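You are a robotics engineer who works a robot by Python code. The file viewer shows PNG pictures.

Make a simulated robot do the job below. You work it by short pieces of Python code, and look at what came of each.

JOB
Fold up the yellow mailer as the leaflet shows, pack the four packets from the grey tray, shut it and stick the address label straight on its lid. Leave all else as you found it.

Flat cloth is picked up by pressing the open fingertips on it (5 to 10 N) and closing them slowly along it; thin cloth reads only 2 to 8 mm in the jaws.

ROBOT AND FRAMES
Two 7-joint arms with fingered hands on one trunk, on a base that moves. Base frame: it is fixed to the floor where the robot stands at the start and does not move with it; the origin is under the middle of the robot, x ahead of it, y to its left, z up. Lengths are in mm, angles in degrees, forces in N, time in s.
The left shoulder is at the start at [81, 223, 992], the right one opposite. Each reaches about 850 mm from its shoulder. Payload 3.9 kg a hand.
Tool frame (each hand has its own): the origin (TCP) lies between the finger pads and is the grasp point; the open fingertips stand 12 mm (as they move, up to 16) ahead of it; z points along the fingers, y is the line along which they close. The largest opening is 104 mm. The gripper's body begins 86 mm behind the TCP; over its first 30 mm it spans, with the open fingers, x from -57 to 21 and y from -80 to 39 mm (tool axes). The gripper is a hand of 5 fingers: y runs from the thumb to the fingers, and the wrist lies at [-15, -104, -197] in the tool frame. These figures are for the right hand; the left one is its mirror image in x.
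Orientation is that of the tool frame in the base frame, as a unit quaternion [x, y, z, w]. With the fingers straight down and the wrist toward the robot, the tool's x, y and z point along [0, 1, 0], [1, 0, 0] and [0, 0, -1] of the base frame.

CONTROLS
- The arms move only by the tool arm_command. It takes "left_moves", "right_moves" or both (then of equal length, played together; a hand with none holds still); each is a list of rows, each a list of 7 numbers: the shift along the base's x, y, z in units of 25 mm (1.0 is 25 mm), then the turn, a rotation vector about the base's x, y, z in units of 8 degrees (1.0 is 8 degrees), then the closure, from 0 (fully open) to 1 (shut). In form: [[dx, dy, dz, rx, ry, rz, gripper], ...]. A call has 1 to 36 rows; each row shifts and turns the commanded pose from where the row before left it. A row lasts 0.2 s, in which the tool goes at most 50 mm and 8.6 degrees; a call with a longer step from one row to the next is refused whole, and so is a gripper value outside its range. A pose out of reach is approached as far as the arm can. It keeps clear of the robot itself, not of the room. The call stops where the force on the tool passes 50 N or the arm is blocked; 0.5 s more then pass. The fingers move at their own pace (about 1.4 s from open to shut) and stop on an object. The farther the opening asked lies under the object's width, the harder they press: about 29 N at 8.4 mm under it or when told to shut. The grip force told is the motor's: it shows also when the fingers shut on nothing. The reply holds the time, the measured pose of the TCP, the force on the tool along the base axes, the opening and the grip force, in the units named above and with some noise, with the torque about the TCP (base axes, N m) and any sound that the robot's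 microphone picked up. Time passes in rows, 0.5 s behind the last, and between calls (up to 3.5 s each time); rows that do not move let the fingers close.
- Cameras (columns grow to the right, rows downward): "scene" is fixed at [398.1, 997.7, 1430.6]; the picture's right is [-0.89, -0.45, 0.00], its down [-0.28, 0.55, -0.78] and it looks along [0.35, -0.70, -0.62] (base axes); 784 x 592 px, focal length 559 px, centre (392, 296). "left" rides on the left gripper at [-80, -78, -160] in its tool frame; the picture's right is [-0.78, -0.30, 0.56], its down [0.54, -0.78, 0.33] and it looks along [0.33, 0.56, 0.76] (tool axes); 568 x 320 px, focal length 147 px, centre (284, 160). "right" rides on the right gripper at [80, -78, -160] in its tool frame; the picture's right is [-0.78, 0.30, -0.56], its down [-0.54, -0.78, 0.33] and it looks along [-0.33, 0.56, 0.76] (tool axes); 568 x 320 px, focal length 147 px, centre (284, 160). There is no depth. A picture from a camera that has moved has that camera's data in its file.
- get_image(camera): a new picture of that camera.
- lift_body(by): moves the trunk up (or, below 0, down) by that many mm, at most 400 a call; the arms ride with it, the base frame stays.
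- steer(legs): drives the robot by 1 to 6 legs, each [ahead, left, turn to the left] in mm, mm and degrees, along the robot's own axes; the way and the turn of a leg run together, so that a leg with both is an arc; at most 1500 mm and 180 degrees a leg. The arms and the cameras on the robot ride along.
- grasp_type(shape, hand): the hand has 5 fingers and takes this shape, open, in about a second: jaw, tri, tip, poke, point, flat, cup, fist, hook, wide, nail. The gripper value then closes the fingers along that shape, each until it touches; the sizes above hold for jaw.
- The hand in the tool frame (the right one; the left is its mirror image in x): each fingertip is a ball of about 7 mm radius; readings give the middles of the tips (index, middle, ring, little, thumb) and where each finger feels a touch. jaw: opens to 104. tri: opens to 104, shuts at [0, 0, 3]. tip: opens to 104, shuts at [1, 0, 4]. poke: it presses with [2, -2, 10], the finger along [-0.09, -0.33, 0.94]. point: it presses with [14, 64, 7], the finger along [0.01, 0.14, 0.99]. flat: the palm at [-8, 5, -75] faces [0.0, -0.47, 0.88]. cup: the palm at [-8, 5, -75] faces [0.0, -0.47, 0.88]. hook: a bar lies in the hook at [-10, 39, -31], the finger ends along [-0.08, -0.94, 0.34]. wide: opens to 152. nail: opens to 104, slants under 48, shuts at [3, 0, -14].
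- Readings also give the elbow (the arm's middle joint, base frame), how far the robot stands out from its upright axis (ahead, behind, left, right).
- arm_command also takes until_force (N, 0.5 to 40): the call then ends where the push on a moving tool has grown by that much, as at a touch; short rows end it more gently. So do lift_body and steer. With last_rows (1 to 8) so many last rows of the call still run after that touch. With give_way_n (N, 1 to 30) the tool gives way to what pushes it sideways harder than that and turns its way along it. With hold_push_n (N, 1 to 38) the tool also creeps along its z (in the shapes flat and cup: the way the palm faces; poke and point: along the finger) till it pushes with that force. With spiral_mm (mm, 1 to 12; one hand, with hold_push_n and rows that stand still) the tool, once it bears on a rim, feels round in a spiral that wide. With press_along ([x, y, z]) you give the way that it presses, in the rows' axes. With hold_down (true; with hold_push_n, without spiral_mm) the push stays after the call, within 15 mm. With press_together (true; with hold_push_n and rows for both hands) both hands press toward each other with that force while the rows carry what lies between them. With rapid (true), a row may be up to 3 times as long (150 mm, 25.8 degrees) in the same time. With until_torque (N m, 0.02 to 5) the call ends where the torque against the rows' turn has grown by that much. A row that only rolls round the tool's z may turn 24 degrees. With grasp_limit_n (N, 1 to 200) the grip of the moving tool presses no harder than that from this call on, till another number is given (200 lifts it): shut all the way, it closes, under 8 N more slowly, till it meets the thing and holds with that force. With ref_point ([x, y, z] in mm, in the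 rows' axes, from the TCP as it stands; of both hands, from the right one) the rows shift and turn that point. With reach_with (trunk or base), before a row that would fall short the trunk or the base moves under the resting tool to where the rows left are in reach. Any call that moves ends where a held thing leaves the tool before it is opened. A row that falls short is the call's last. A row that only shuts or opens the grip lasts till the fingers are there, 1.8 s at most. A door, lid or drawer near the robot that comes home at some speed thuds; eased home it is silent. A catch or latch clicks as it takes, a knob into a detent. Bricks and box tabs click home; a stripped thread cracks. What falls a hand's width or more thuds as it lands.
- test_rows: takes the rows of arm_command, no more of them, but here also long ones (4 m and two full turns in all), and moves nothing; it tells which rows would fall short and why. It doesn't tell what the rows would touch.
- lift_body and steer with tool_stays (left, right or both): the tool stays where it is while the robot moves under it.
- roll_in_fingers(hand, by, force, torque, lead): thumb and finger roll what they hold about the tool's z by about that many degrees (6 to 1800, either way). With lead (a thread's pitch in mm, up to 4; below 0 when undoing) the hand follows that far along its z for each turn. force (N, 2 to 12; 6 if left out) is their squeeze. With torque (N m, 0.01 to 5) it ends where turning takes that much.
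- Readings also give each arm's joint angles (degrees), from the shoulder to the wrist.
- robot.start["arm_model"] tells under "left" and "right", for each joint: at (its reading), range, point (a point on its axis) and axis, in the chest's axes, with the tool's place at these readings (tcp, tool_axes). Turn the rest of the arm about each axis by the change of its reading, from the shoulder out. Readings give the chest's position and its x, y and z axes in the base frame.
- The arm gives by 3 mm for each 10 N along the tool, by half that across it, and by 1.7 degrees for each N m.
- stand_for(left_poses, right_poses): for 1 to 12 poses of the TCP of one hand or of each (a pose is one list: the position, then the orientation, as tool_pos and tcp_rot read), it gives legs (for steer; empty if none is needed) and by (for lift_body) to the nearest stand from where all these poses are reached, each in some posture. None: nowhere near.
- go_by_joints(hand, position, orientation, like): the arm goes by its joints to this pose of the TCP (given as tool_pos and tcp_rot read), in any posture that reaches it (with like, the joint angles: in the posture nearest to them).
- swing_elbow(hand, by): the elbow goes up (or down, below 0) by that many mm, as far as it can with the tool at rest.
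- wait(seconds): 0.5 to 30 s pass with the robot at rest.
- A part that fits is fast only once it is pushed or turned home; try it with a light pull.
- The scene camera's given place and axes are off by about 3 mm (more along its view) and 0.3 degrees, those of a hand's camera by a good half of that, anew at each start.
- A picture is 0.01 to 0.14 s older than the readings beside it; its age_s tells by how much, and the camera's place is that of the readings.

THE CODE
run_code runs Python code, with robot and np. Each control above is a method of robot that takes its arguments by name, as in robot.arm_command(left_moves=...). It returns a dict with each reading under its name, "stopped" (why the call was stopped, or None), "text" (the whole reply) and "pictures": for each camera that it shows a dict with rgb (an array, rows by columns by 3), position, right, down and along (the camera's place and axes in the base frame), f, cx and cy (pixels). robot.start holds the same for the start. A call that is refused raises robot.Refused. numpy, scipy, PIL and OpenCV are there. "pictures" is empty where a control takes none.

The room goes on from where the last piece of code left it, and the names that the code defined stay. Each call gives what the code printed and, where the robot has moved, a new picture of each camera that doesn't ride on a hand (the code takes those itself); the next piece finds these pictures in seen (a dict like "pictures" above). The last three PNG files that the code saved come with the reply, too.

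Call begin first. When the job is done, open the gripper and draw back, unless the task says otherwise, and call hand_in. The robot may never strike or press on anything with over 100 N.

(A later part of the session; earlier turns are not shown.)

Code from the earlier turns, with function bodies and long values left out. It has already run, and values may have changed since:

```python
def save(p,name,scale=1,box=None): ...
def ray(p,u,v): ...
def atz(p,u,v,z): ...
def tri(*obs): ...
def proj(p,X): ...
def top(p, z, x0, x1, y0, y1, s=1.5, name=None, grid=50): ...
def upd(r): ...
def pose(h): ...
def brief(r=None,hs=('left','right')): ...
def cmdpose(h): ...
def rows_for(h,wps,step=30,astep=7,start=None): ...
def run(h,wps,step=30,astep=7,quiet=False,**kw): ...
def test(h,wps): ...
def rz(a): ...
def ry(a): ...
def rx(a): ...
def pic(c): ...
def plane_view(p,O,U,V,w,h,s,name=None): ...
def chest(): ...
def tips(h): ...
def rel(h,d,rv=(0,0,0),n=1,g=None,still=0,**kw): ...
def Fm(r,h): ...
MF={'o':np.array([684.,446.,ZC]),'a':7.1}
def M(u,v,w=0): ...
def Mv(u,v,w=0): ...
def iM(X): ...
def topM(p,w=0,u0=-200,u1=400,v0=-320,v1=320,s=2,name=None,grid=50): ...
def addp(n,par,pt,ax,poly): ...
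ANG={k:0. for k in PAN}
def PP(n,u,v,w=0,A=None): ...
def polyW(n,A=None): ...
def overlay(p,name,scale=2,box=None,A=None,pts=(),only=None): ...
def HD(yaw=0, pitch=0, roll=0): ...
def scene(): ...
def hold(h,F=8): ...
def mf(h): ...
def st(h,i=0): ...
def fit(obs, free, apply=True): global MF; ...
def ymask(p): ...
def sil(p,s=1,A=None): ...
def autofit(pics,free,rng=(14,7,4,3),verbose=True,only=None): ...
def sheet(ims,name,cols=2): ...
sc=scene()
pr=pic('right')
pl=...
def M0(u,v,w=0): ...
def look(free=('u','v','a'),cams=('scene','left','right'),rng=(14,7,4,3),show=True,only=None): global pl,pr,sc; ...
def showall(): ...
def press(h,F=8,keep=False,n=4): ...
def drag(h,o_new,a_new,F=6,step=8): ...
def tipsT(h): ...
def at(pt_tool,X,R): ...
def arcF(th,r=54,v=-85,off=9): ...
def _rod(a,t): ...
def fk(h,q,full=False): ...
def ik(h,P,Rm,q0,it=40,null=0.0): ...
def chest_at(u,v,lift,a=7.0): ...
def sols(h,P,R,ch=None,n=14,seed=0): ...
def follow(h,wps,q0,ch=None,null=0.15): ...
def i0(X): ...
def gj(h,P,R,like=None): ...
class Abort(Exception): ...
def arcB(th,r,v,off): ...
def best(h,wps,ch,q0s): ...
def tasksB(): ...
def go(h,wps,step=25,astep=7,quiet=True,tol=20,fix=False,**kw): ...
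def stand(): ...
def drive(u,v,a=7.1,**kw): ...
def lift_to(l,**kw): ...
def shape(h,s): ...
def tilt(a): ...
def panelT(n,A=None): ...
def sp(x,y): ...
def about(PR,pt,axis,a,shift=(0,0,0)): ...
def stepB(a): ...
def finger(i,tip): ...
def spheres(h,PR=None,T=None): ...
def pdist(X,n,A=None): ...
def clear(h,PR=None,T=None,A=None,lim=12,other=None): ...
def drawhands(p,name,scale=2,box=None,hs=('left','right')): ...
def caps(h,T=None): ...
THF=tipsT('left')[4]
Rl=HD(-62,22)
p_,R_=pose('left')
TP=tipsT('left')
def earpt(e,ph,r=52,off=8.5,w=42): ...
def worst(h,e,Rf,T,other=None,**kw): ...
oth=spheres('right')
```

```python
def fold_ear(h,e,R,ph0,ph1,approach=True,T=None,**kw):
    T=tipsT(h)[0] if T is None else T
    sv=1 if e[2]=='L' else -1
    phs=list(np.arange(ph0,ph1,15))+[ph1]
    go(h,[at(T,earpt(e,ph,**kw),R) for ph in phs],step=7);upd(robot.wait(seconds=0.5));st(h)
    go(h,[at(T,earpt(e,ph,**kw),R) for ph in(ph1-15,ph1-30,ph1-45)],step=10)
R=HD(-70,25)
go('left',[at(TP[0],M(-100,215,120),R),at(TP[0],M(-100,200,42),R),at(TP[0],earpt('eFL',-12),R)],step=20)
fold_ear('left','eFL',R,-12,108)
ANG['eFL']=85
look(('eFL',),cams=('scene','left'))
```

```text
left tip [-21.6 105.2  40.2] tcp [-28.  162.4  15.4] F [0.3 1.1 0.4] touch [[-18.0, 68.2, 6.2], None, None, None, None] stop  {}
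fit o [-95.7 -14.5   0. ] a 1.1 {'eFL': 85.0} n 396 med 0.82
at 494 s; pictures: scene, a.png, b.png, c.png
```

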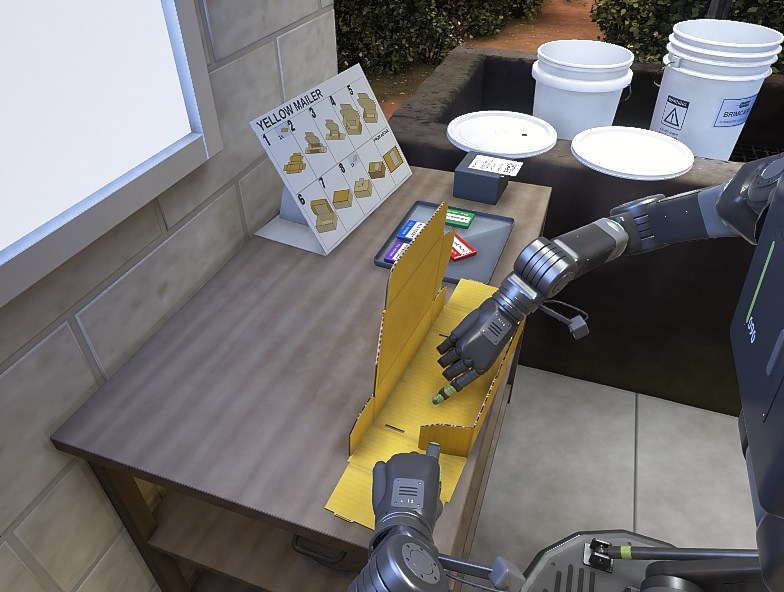

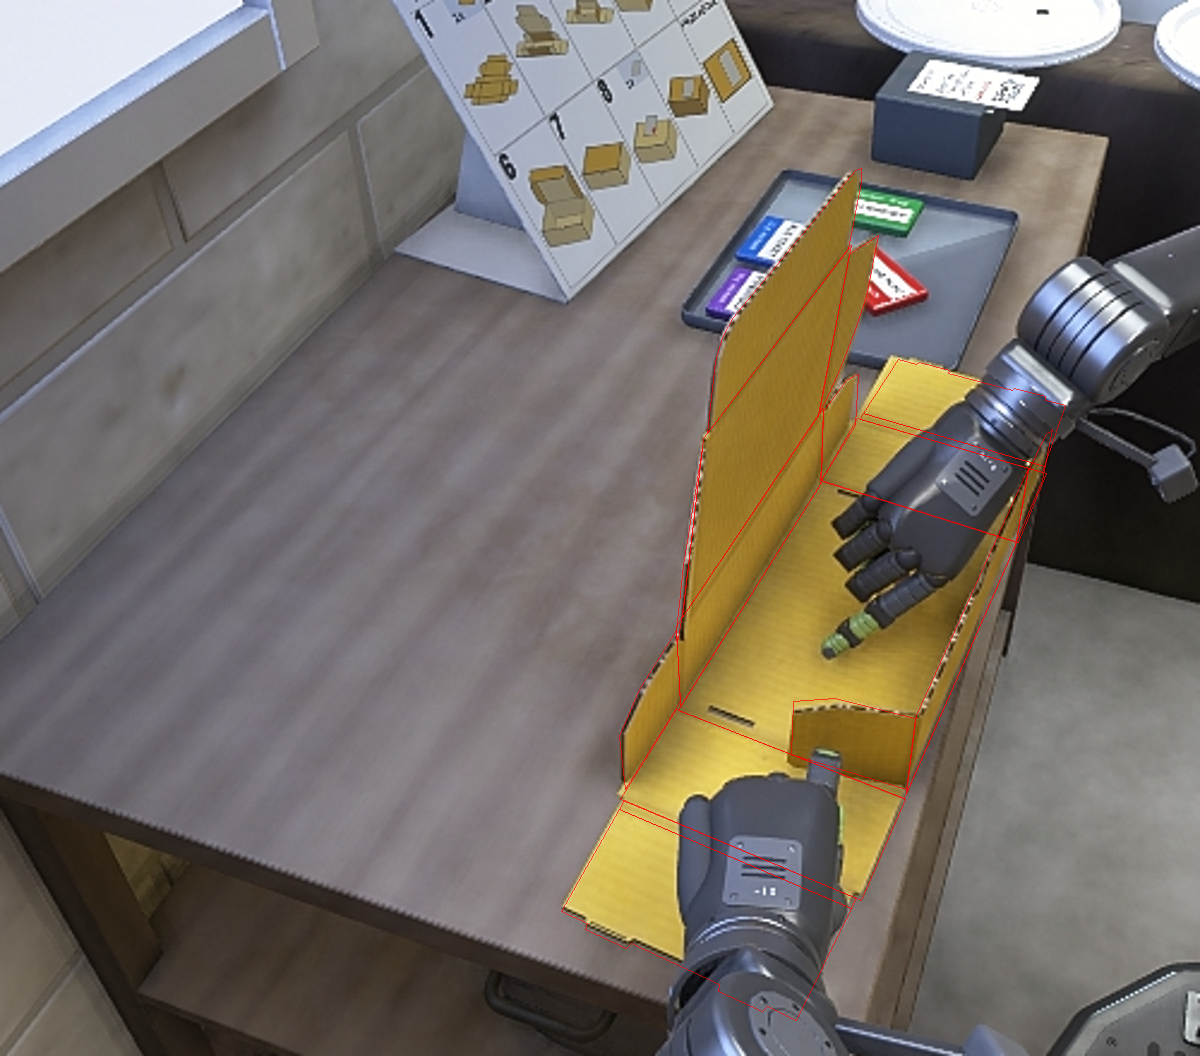

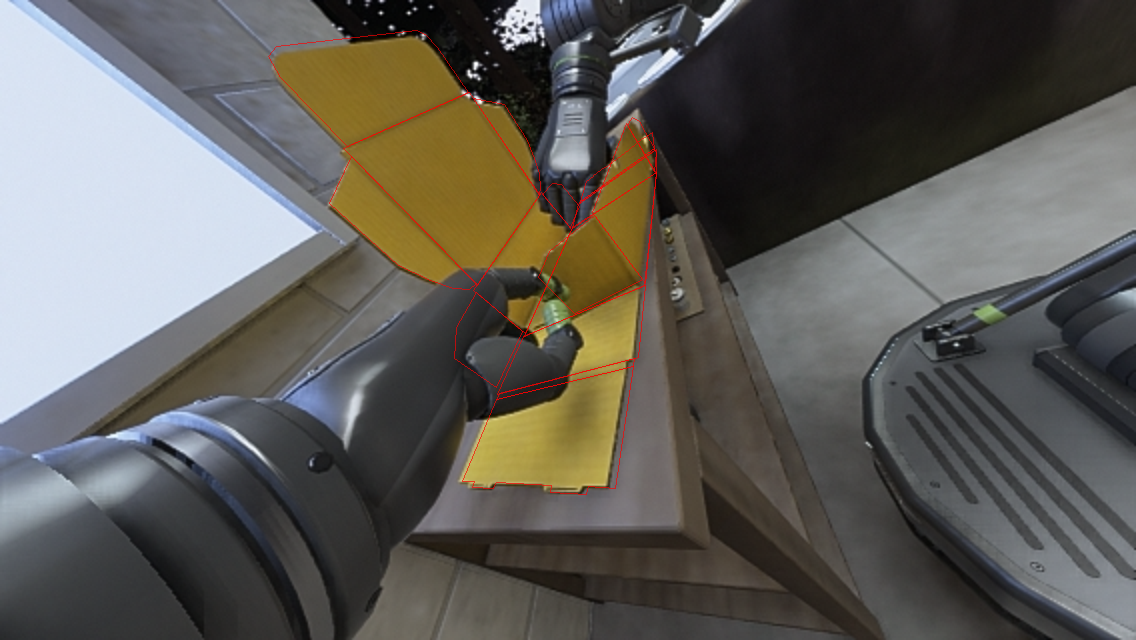

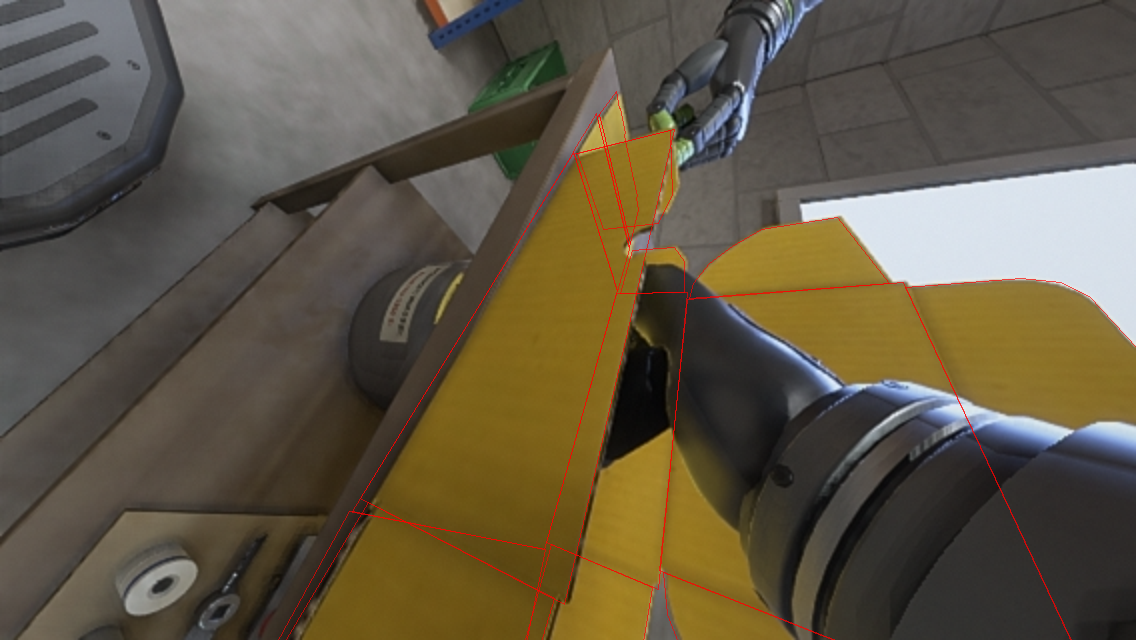

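```python
fit([(sc,'eFL',-127,185,*sp(795,713))],['eFL'])
fold_ear('left','eFL',R,75,119)
R2=HD(-88,30)
go('left',[at(TP[0],M(-20,215,48),R),at(TP[0],M(96,215,44),R2),at(TP[0],earpt('eBL',-14),R2)],step=15)
fold_ear('left','eBL',R2,-14,119)
go('left',[at(TP[0],M(20,230,70),R2)])
ANG['eFL']=90;ANG['eBL']=90
look(None)
```

```text
fit {'eFL': 78.5} res [-2.3 -0.3]
left tip [-23.2  97.4  39.4] tcp [-29.1 154.9  12.7] F [0.3 0.9 0.1] touch [[-18.3, 66.6, 5.1], None, None, None, None] stop  {}
left tip [ 21.8 103.2  51.7] tcp [ 35.8 157.   19.6] F [ 1.3 18.1 10.3] touch [[-20.7, 66.9, 4.6], None, None, None, None] stop  {}
at 518 s; pictures: scene, a.png, b.png, c.png
```

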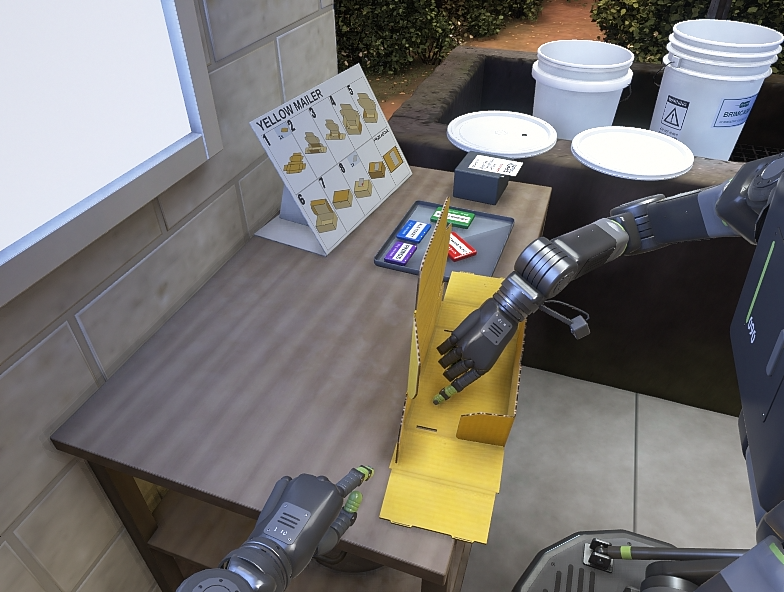

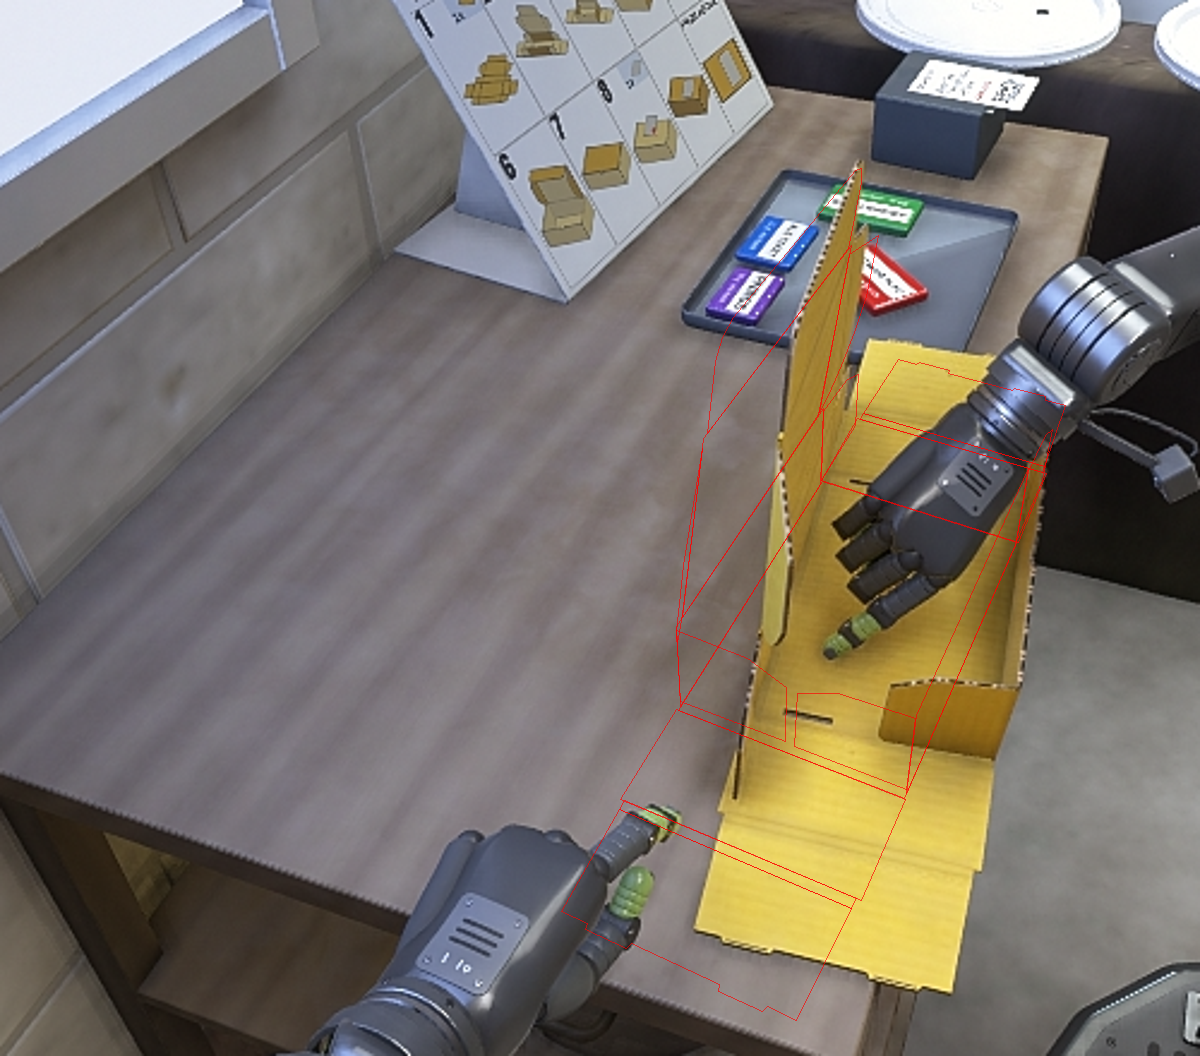

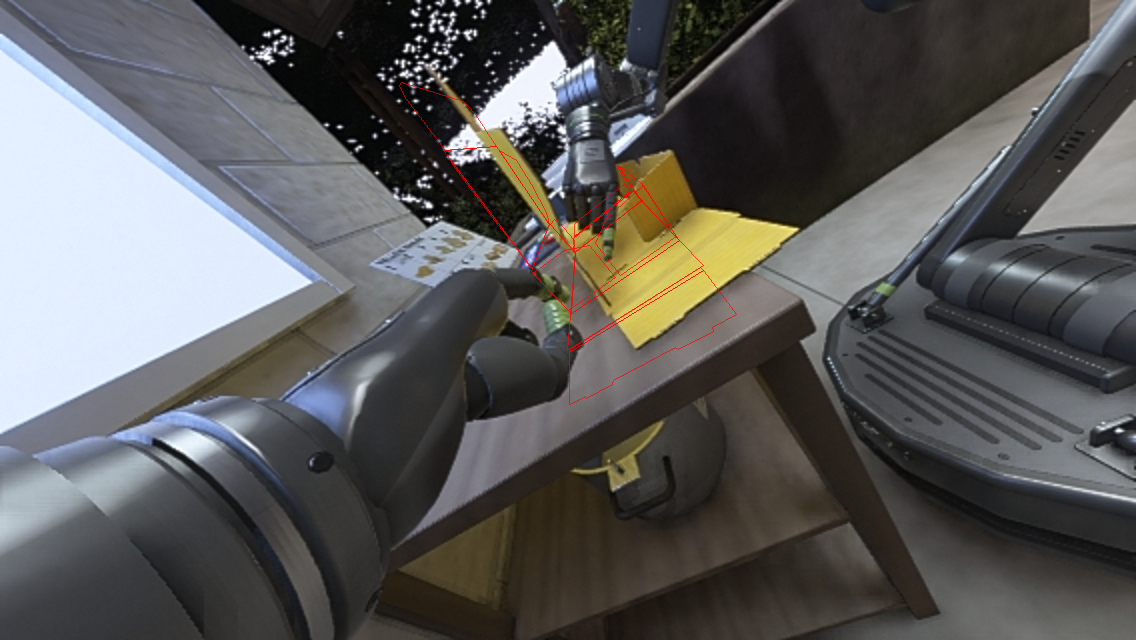

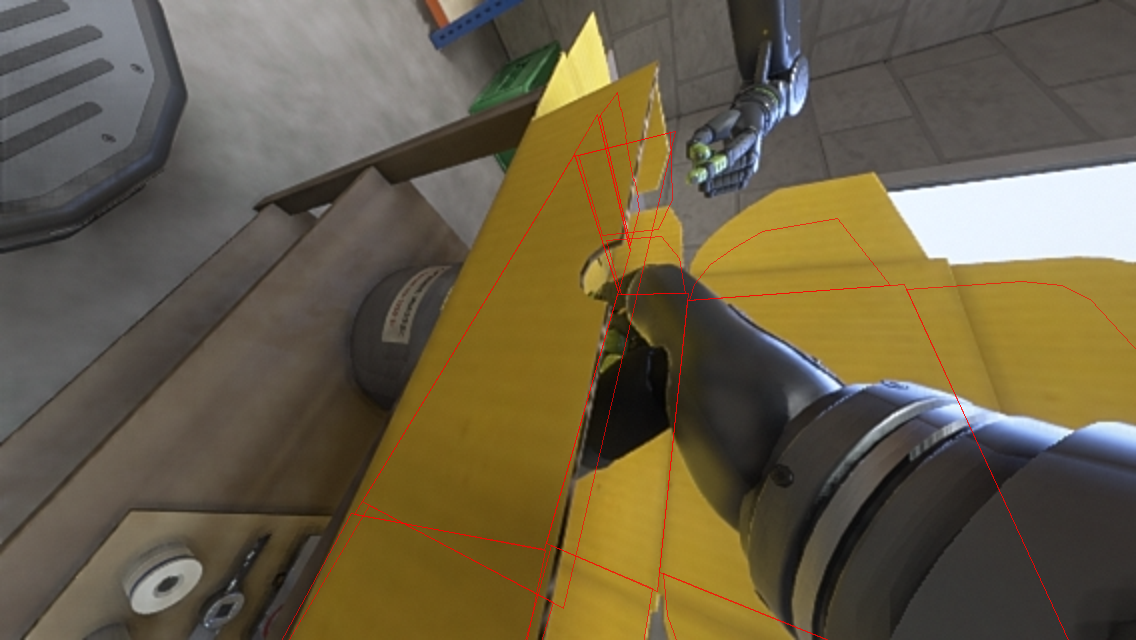

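```python
ANG['eBL']=10
fit([(sc,'IL',-69,265.5,*sp(951,991)),(sc,'IL',69,265.5,*sp(696,931)),(sc,'base',39,110.5,*sp(808,716)),(sc,'IR',69,-265.5,*sp(867,340)),(sc,'SL',-75,189.5,*sp(982,869)),(sc,'SL',75,189.5,*sp(719,810))],['u','v','a'])
autofit([sc,pl,pr],['u','v','a','B','lid','DL','F','SR','SL'],rng=(7,4,3))
showall()
save(sc,'c.png',6,(360,370,520,560))
```

```text
fit {'u': -17.6, 'v': -29.6, 'a': 11.1} res [ 0.8  0.9 -0.6 -0.3  0.3 -0.2 -0.2  0.9 -0.6 -0.5  0.3 -0.2]
fit o [-118.3  -37.     0. ] a 11.9 {'B': 85.2, 'lid': 10.0, 'DL': 25.8, 'F': 84.1, 'SR': 9.9, 'SL': 1.6} n 480 med 0.74
at 518 s; pictures: a.png, b.png, c.png
```

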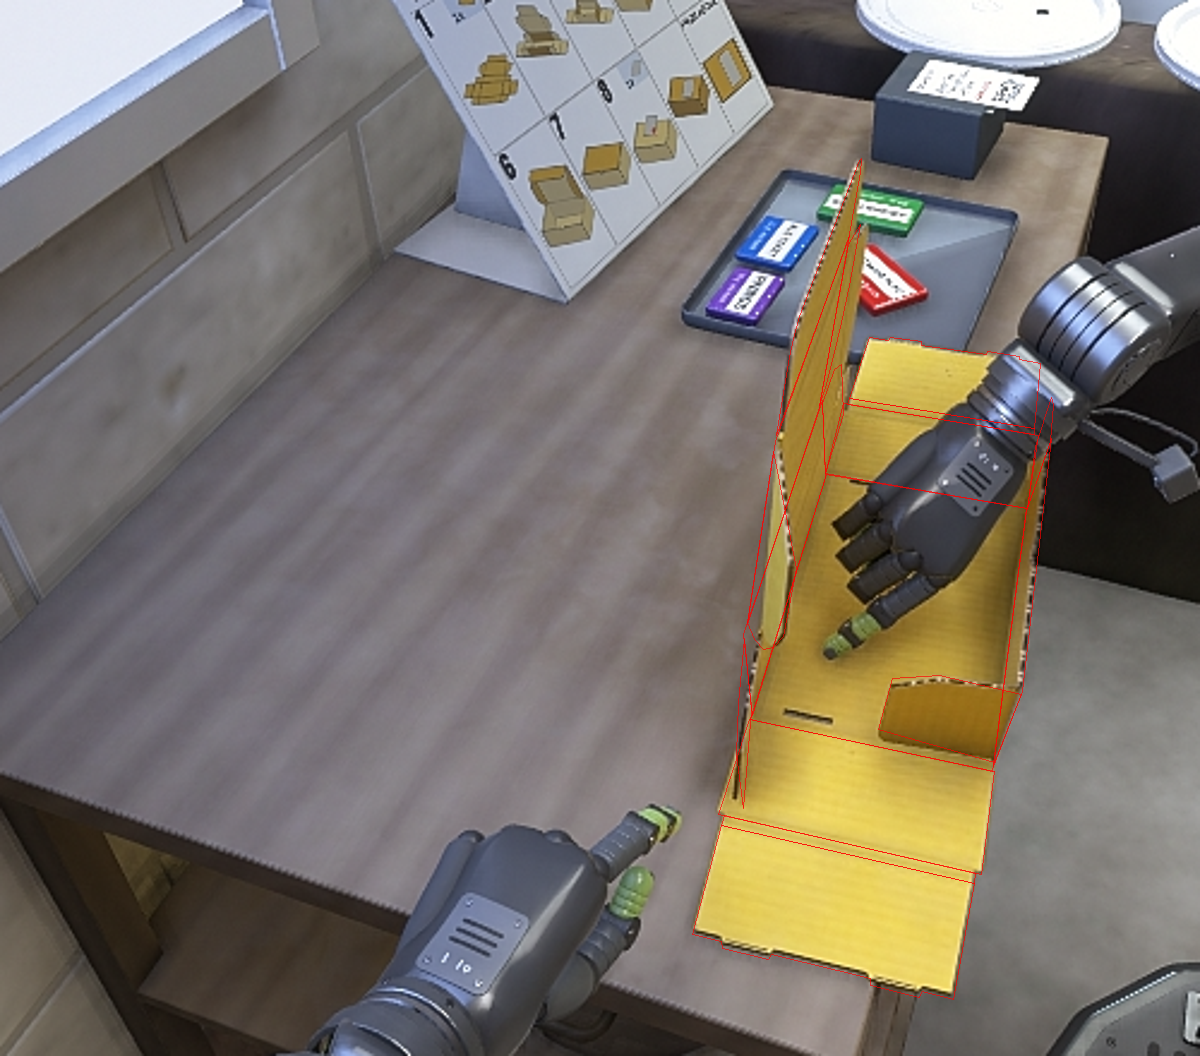

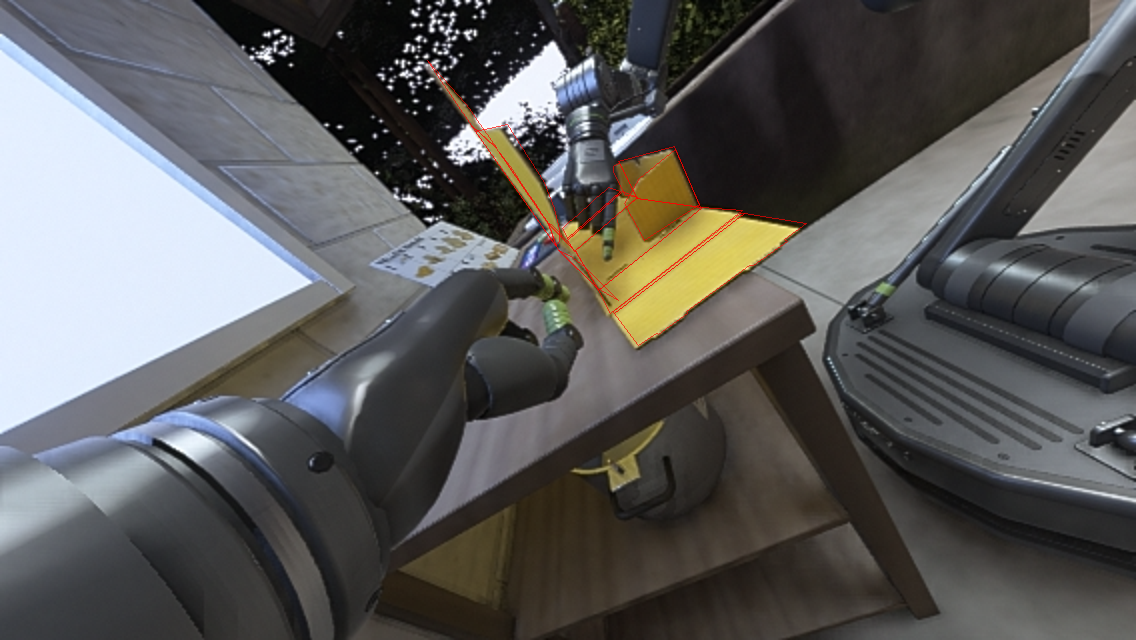

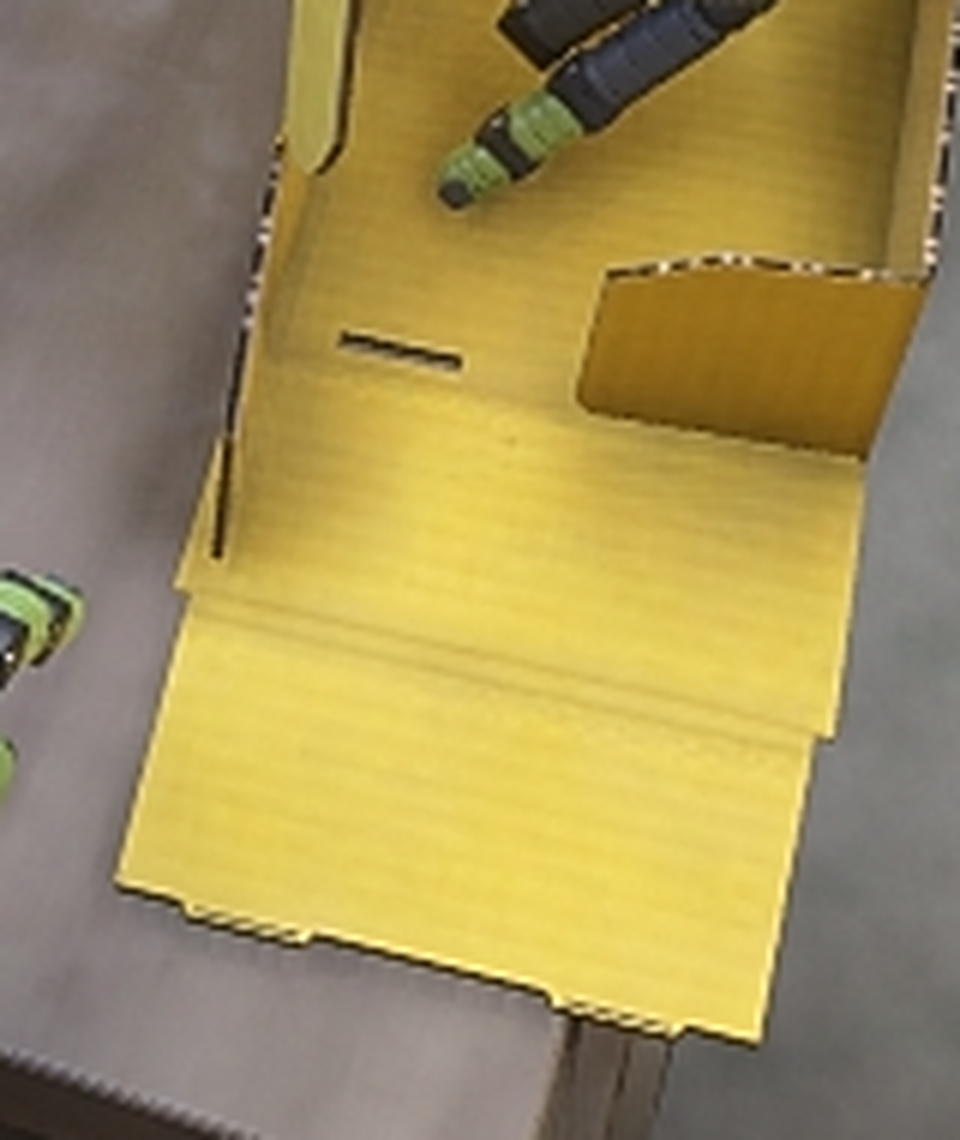

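```python
st('right');print(iM(tips('right')))
ANG.update(B=89,lid=6,F=89,eBL=5,eFL=88)
R2=HD(-88,24);kw=dict(r=60,w=19)
print(worst('left','eBL',lambda ph:R2,TP,spheres('right'),**kw))
go('left',[at(TP[0],M(96,230,60),R2),at(TP[0],M(96,215,19),R2),at(TP[0],earpt('eBL',-14,**kw),R2)],step=15,fix=True)
for ph in (0,8,16,24,35,50):
    go('left',[at(TP[0],earpt('eBL',ph,**kw),R2)],step=4);upd(robot.wait(seconds=0.5));print(ph,end=' ');st('left')
    if np.linalg.norm(mf('left'))>4: break
ANG['eBL']=ph
look(None)
```

```text
right tip [34.9 53.5  6.7] tcp [22.4 -4.5  7.9] F [-4.  -1.7 17.1] touch [[3.3, 62.0, 4.8], None, None, None, [2.3, -65.7, 7.3]] stop  {}
[[ 34.9  53.5   6.7]
 [  3.5  -3.3  52.3]
 [ 11.8  -9.7  68.1]
 [ 17.4 -10.7  78.5]
 [ 13.  -62.8   8.6]]
{'eBL:f0': (-1, 0), 'IL:thumb': (5, 0), 'IL:t4': (7, 0), 'SL:t0': (10, 20), 'PL:thumb': (8, 70), 'SL:thumb': (7, 95), 'eFL:t0': (8, 95), 'SL:t4': (9, 95)}
0 left tip [ 81.3 175.7  18.1] tcp [ 93.3 233.7  -6.9] F [-0.  -0.1 -0.3] touch None stop  {}
8 left tip [ 75.5 175.   17.6] tcp [ 87.7 232.7  -7.9] F [-0.2  0.3 -0.5] touch None stop  {}
16 left tip [ 65.6 176.2  18.8] tcp [ 77.2 233.1  -7.2] F [ 0.6  0.1 -0.1] touch [[-19.9, 64.5, 1.6], None, None, None, None] stop  {}
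24 left tip [ 57.4 175.3  17.6] tcp [ 68.7 232.4  -8. ] F [0.5 0.5 0.6] touch [[-19.1, 68.1, 5.1], None, None, None, None] stop  {}
35 left tip [ 48.1 169.8  18.2] tcp [ 59.  226.9  -7.1] F [1.2 0.5 0.3] touch [[-17.8, 66.7, 5.6], None, None, None, None] stop  {}
50 left tip [ 35.  162.   17.3] tcp [ 46.9 220.2  -8.1] F [1.2 0.5 0.2] touch [[-18.9, 68.3, 5.5], None, None, None, None] stop  {}
at 540 s; pictures: scene, a.png, b.png, c.png
```

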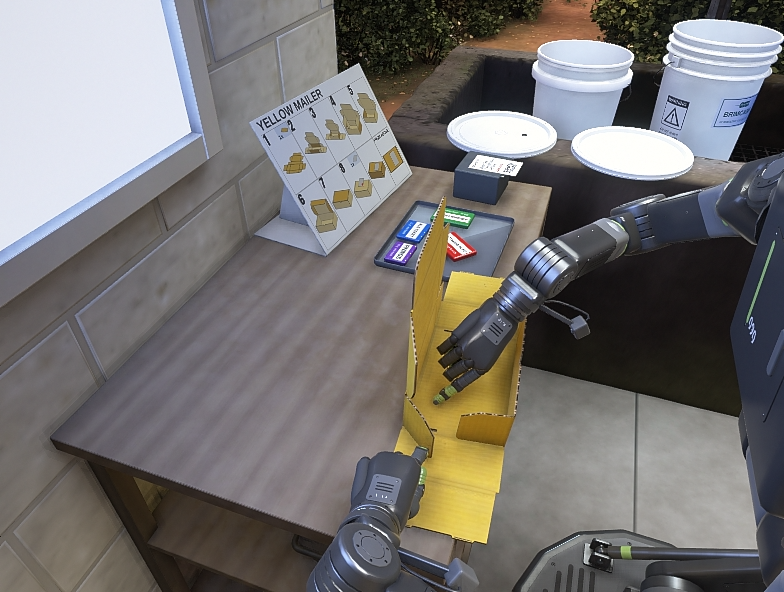

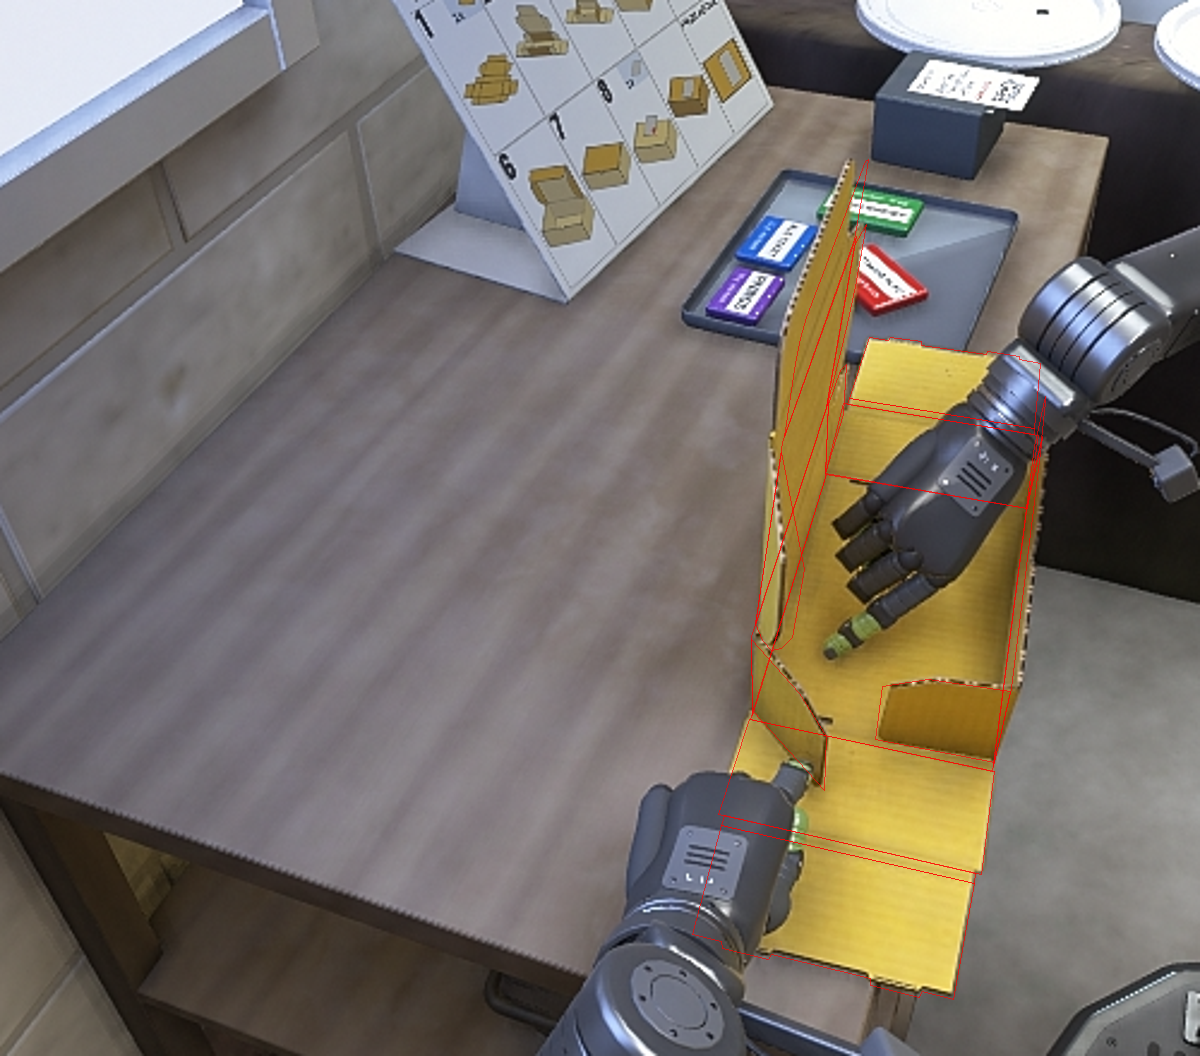

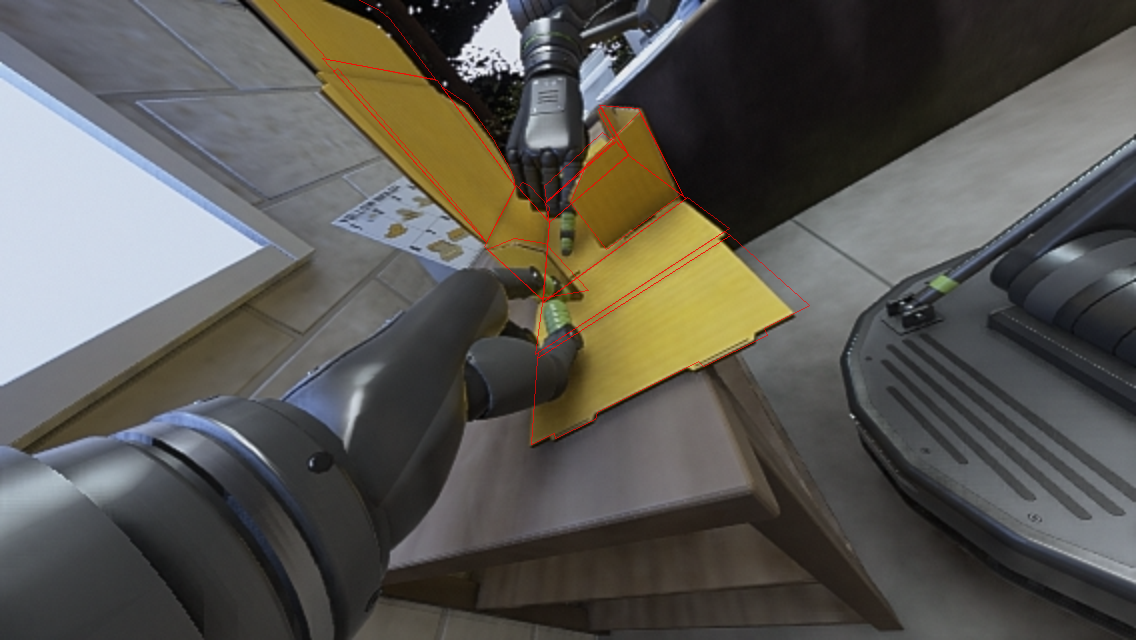

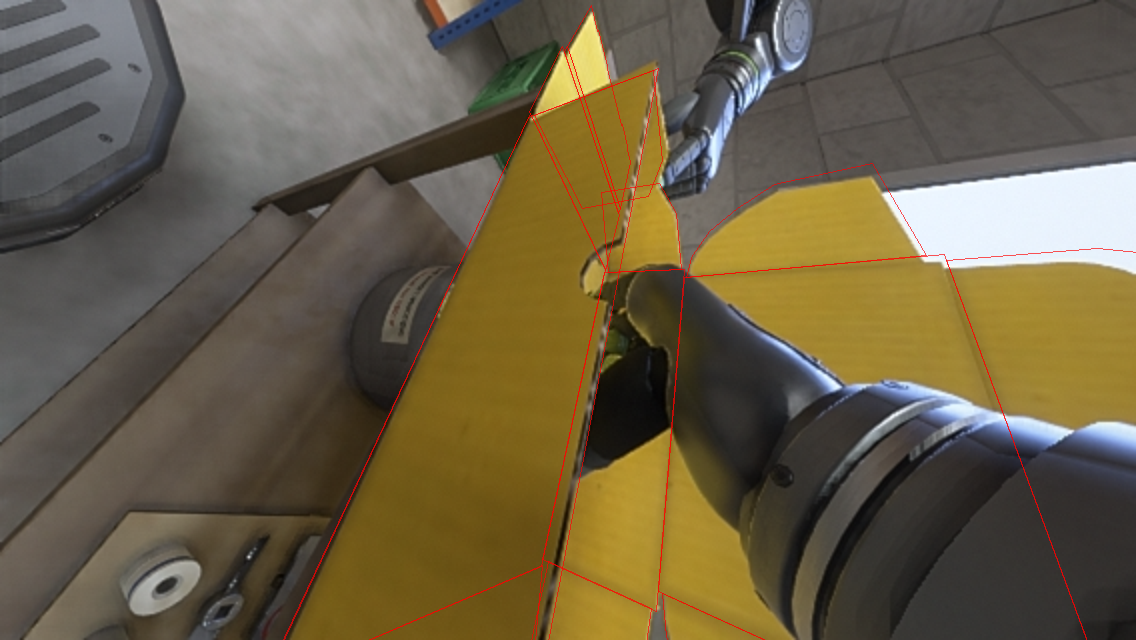

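```python
def ear_steps(h,e,R,phs,lim=4,**kw):
    T=tipsT(h)[0]
    for ph in phs:
        go(h,[at(T,earpt(e,ph,**kw),R)],step=5);upd(robot.wait(seconds=0.5));F=mf(h);print(ph,iM(tips(h)[0]),F)
        if np.linalg.norm(F)>lim: raise Abort('force')
kw=dict(r=55,w=21)
ear_steps('left','eBL',R2,(65,80,95,108,119),**kw)
go('left',[at(TP[0],earpt('eBL',ph,**kw),R2) for ph in(100,80)]+[at(TP[0],M(20,200,60),R2),at(TP[0],M(10,230,120),HD(-80,10))],step=12)
ANG.update(eBL=88,B=88,lid=5)
look(('u','v','a','B','lid','DL'))
```

```text
65 [ 26.5 144.8  22.7] [0.3 0.7 0.3]
80 [ 20.6 133.2  18.2] [ 0.   0.5 -0.1]
95 [ 16.7 116.3  21.3] [ 0.4  1.  -0.2]
108 [ 19.1 106.3  19.7] [ 0.2  0.9 -0.5]
119 [18.9 93.3 21.4] [-0.7  0.9 -0.3]
fit o [-124.4  -34.9    0. ] a 10.5 {'B': 80.1, 'lid': 7.7, 'DL': 22.7} n 520 med 0.61
at 559 s; pictures: scene, a.png, b.png, c.png
```

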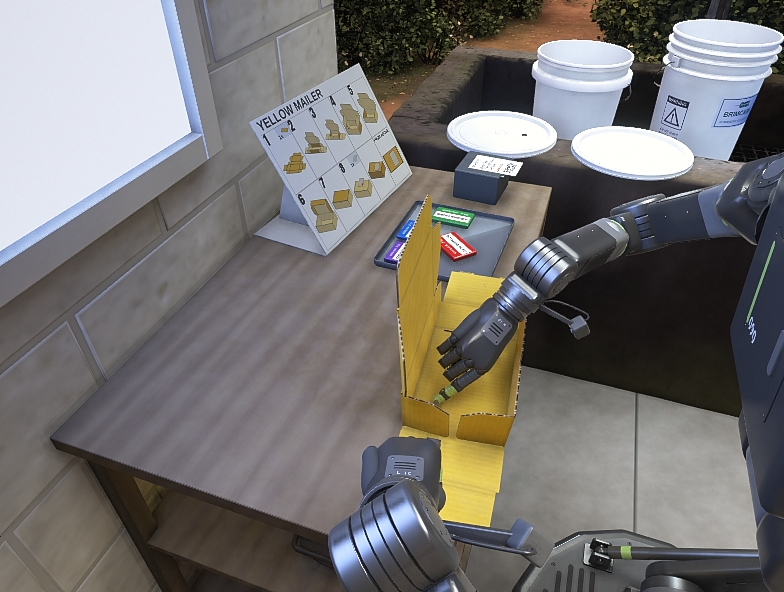

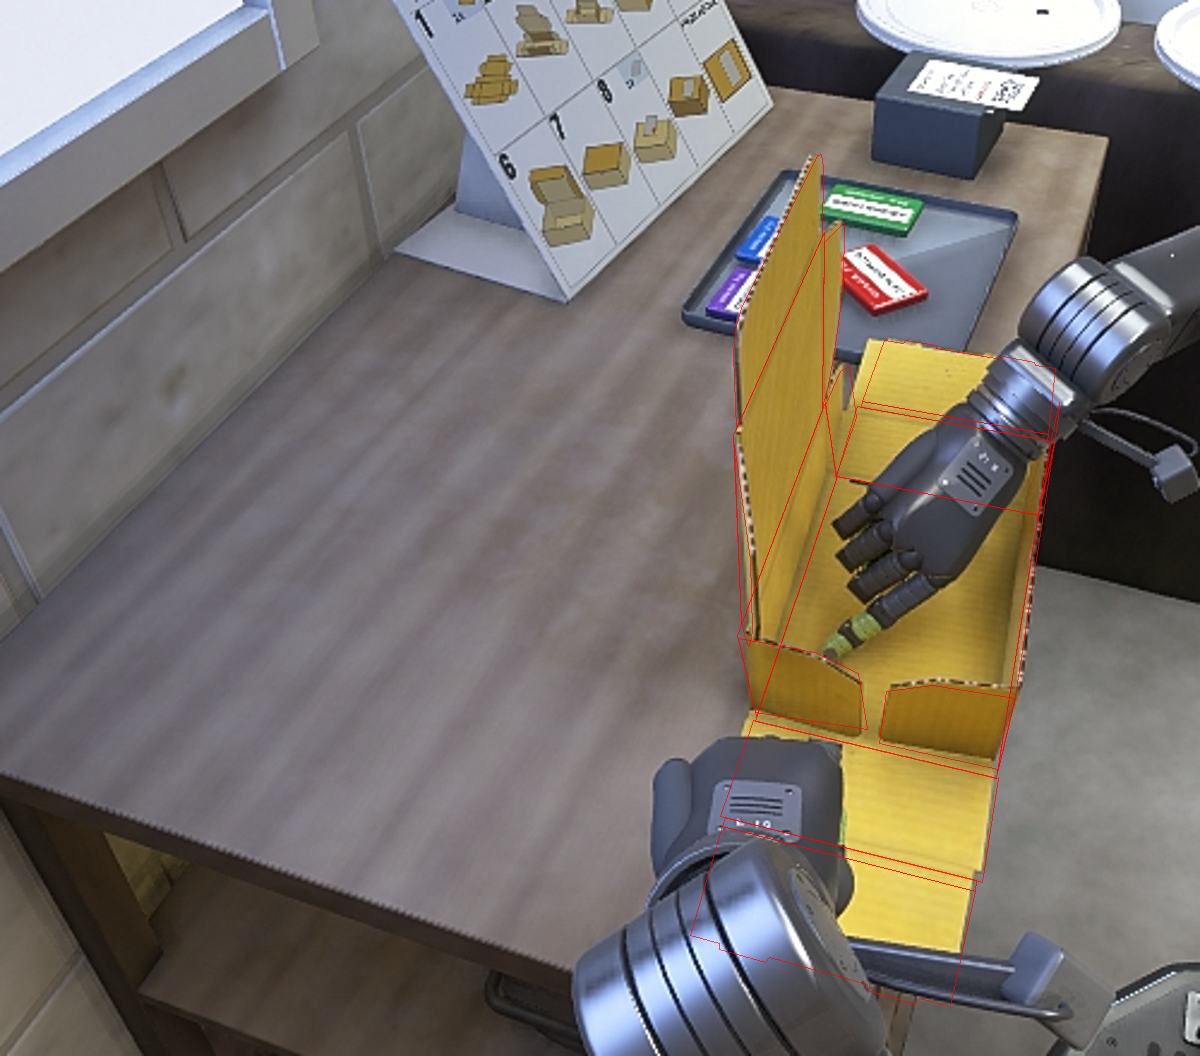

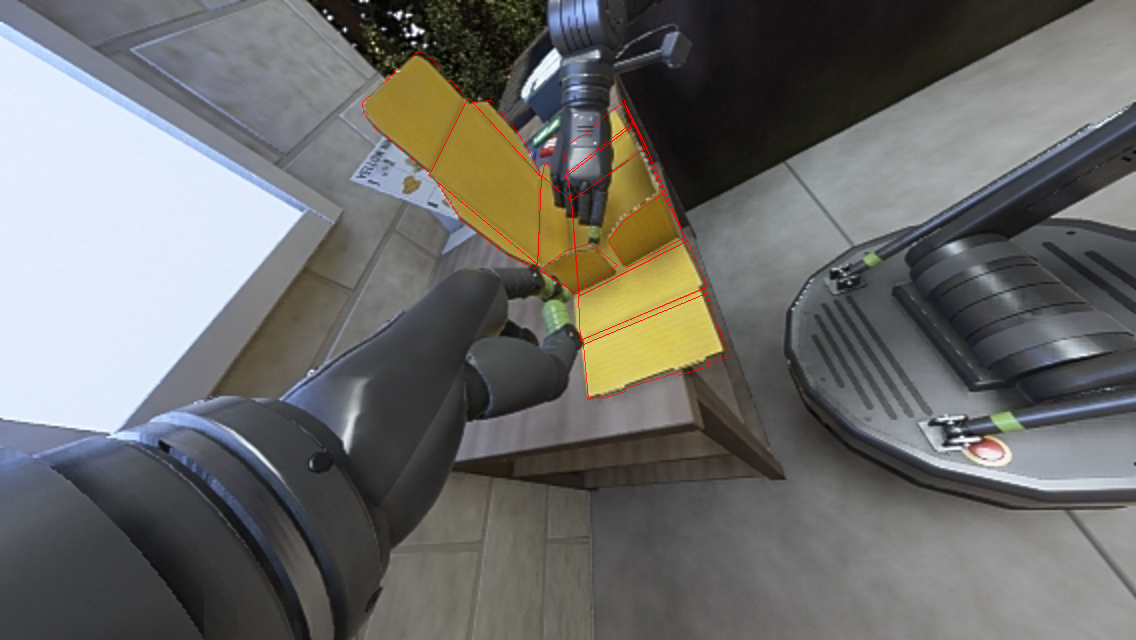

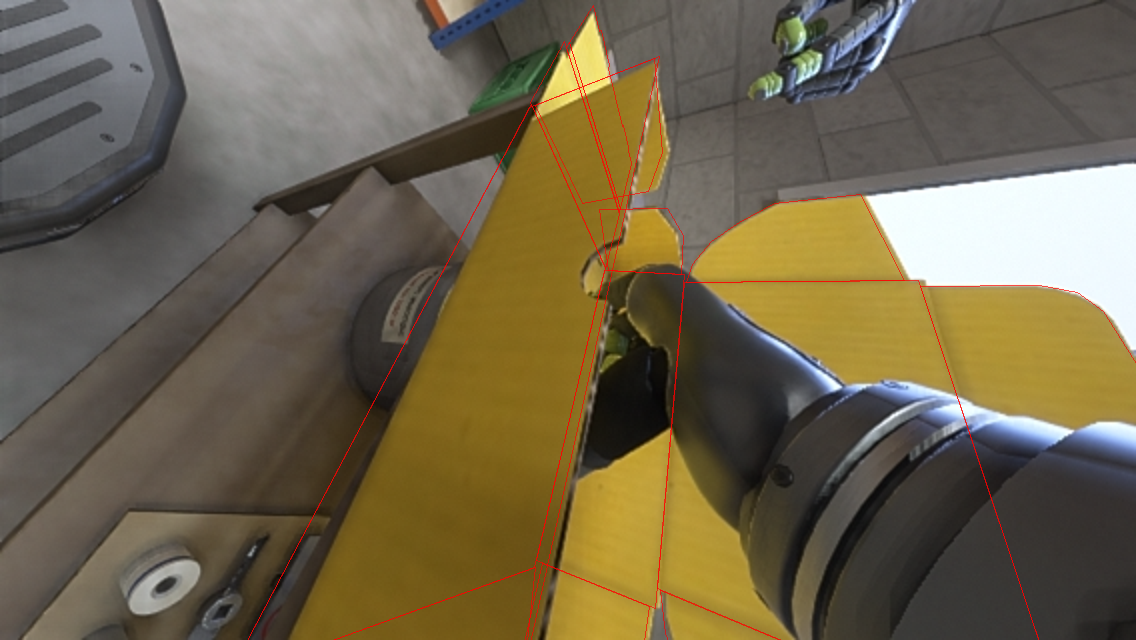

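```python
MF['o']=M0(-118.3,-38.5);MF['a']=12.0
autofit([sc,pl,pr],['B','lid','DL','F'],rng=(7,4,3))
overlay(sc,'a.png',6,(380,370,540,480));save(sc,'b.png',6,(380,370,540,480))
overlay(pl,'c.png',7,(240,70,380,170))
```

```text
fit o [-118.3  -38.5    0. ] a 12.0 {'B': 81.5, 'lid': 7.1, 'DL': 20.1, 'F': 83.8} n 455 med 0.67
at 559 s; pictures: a.png, b.png, c.png
```

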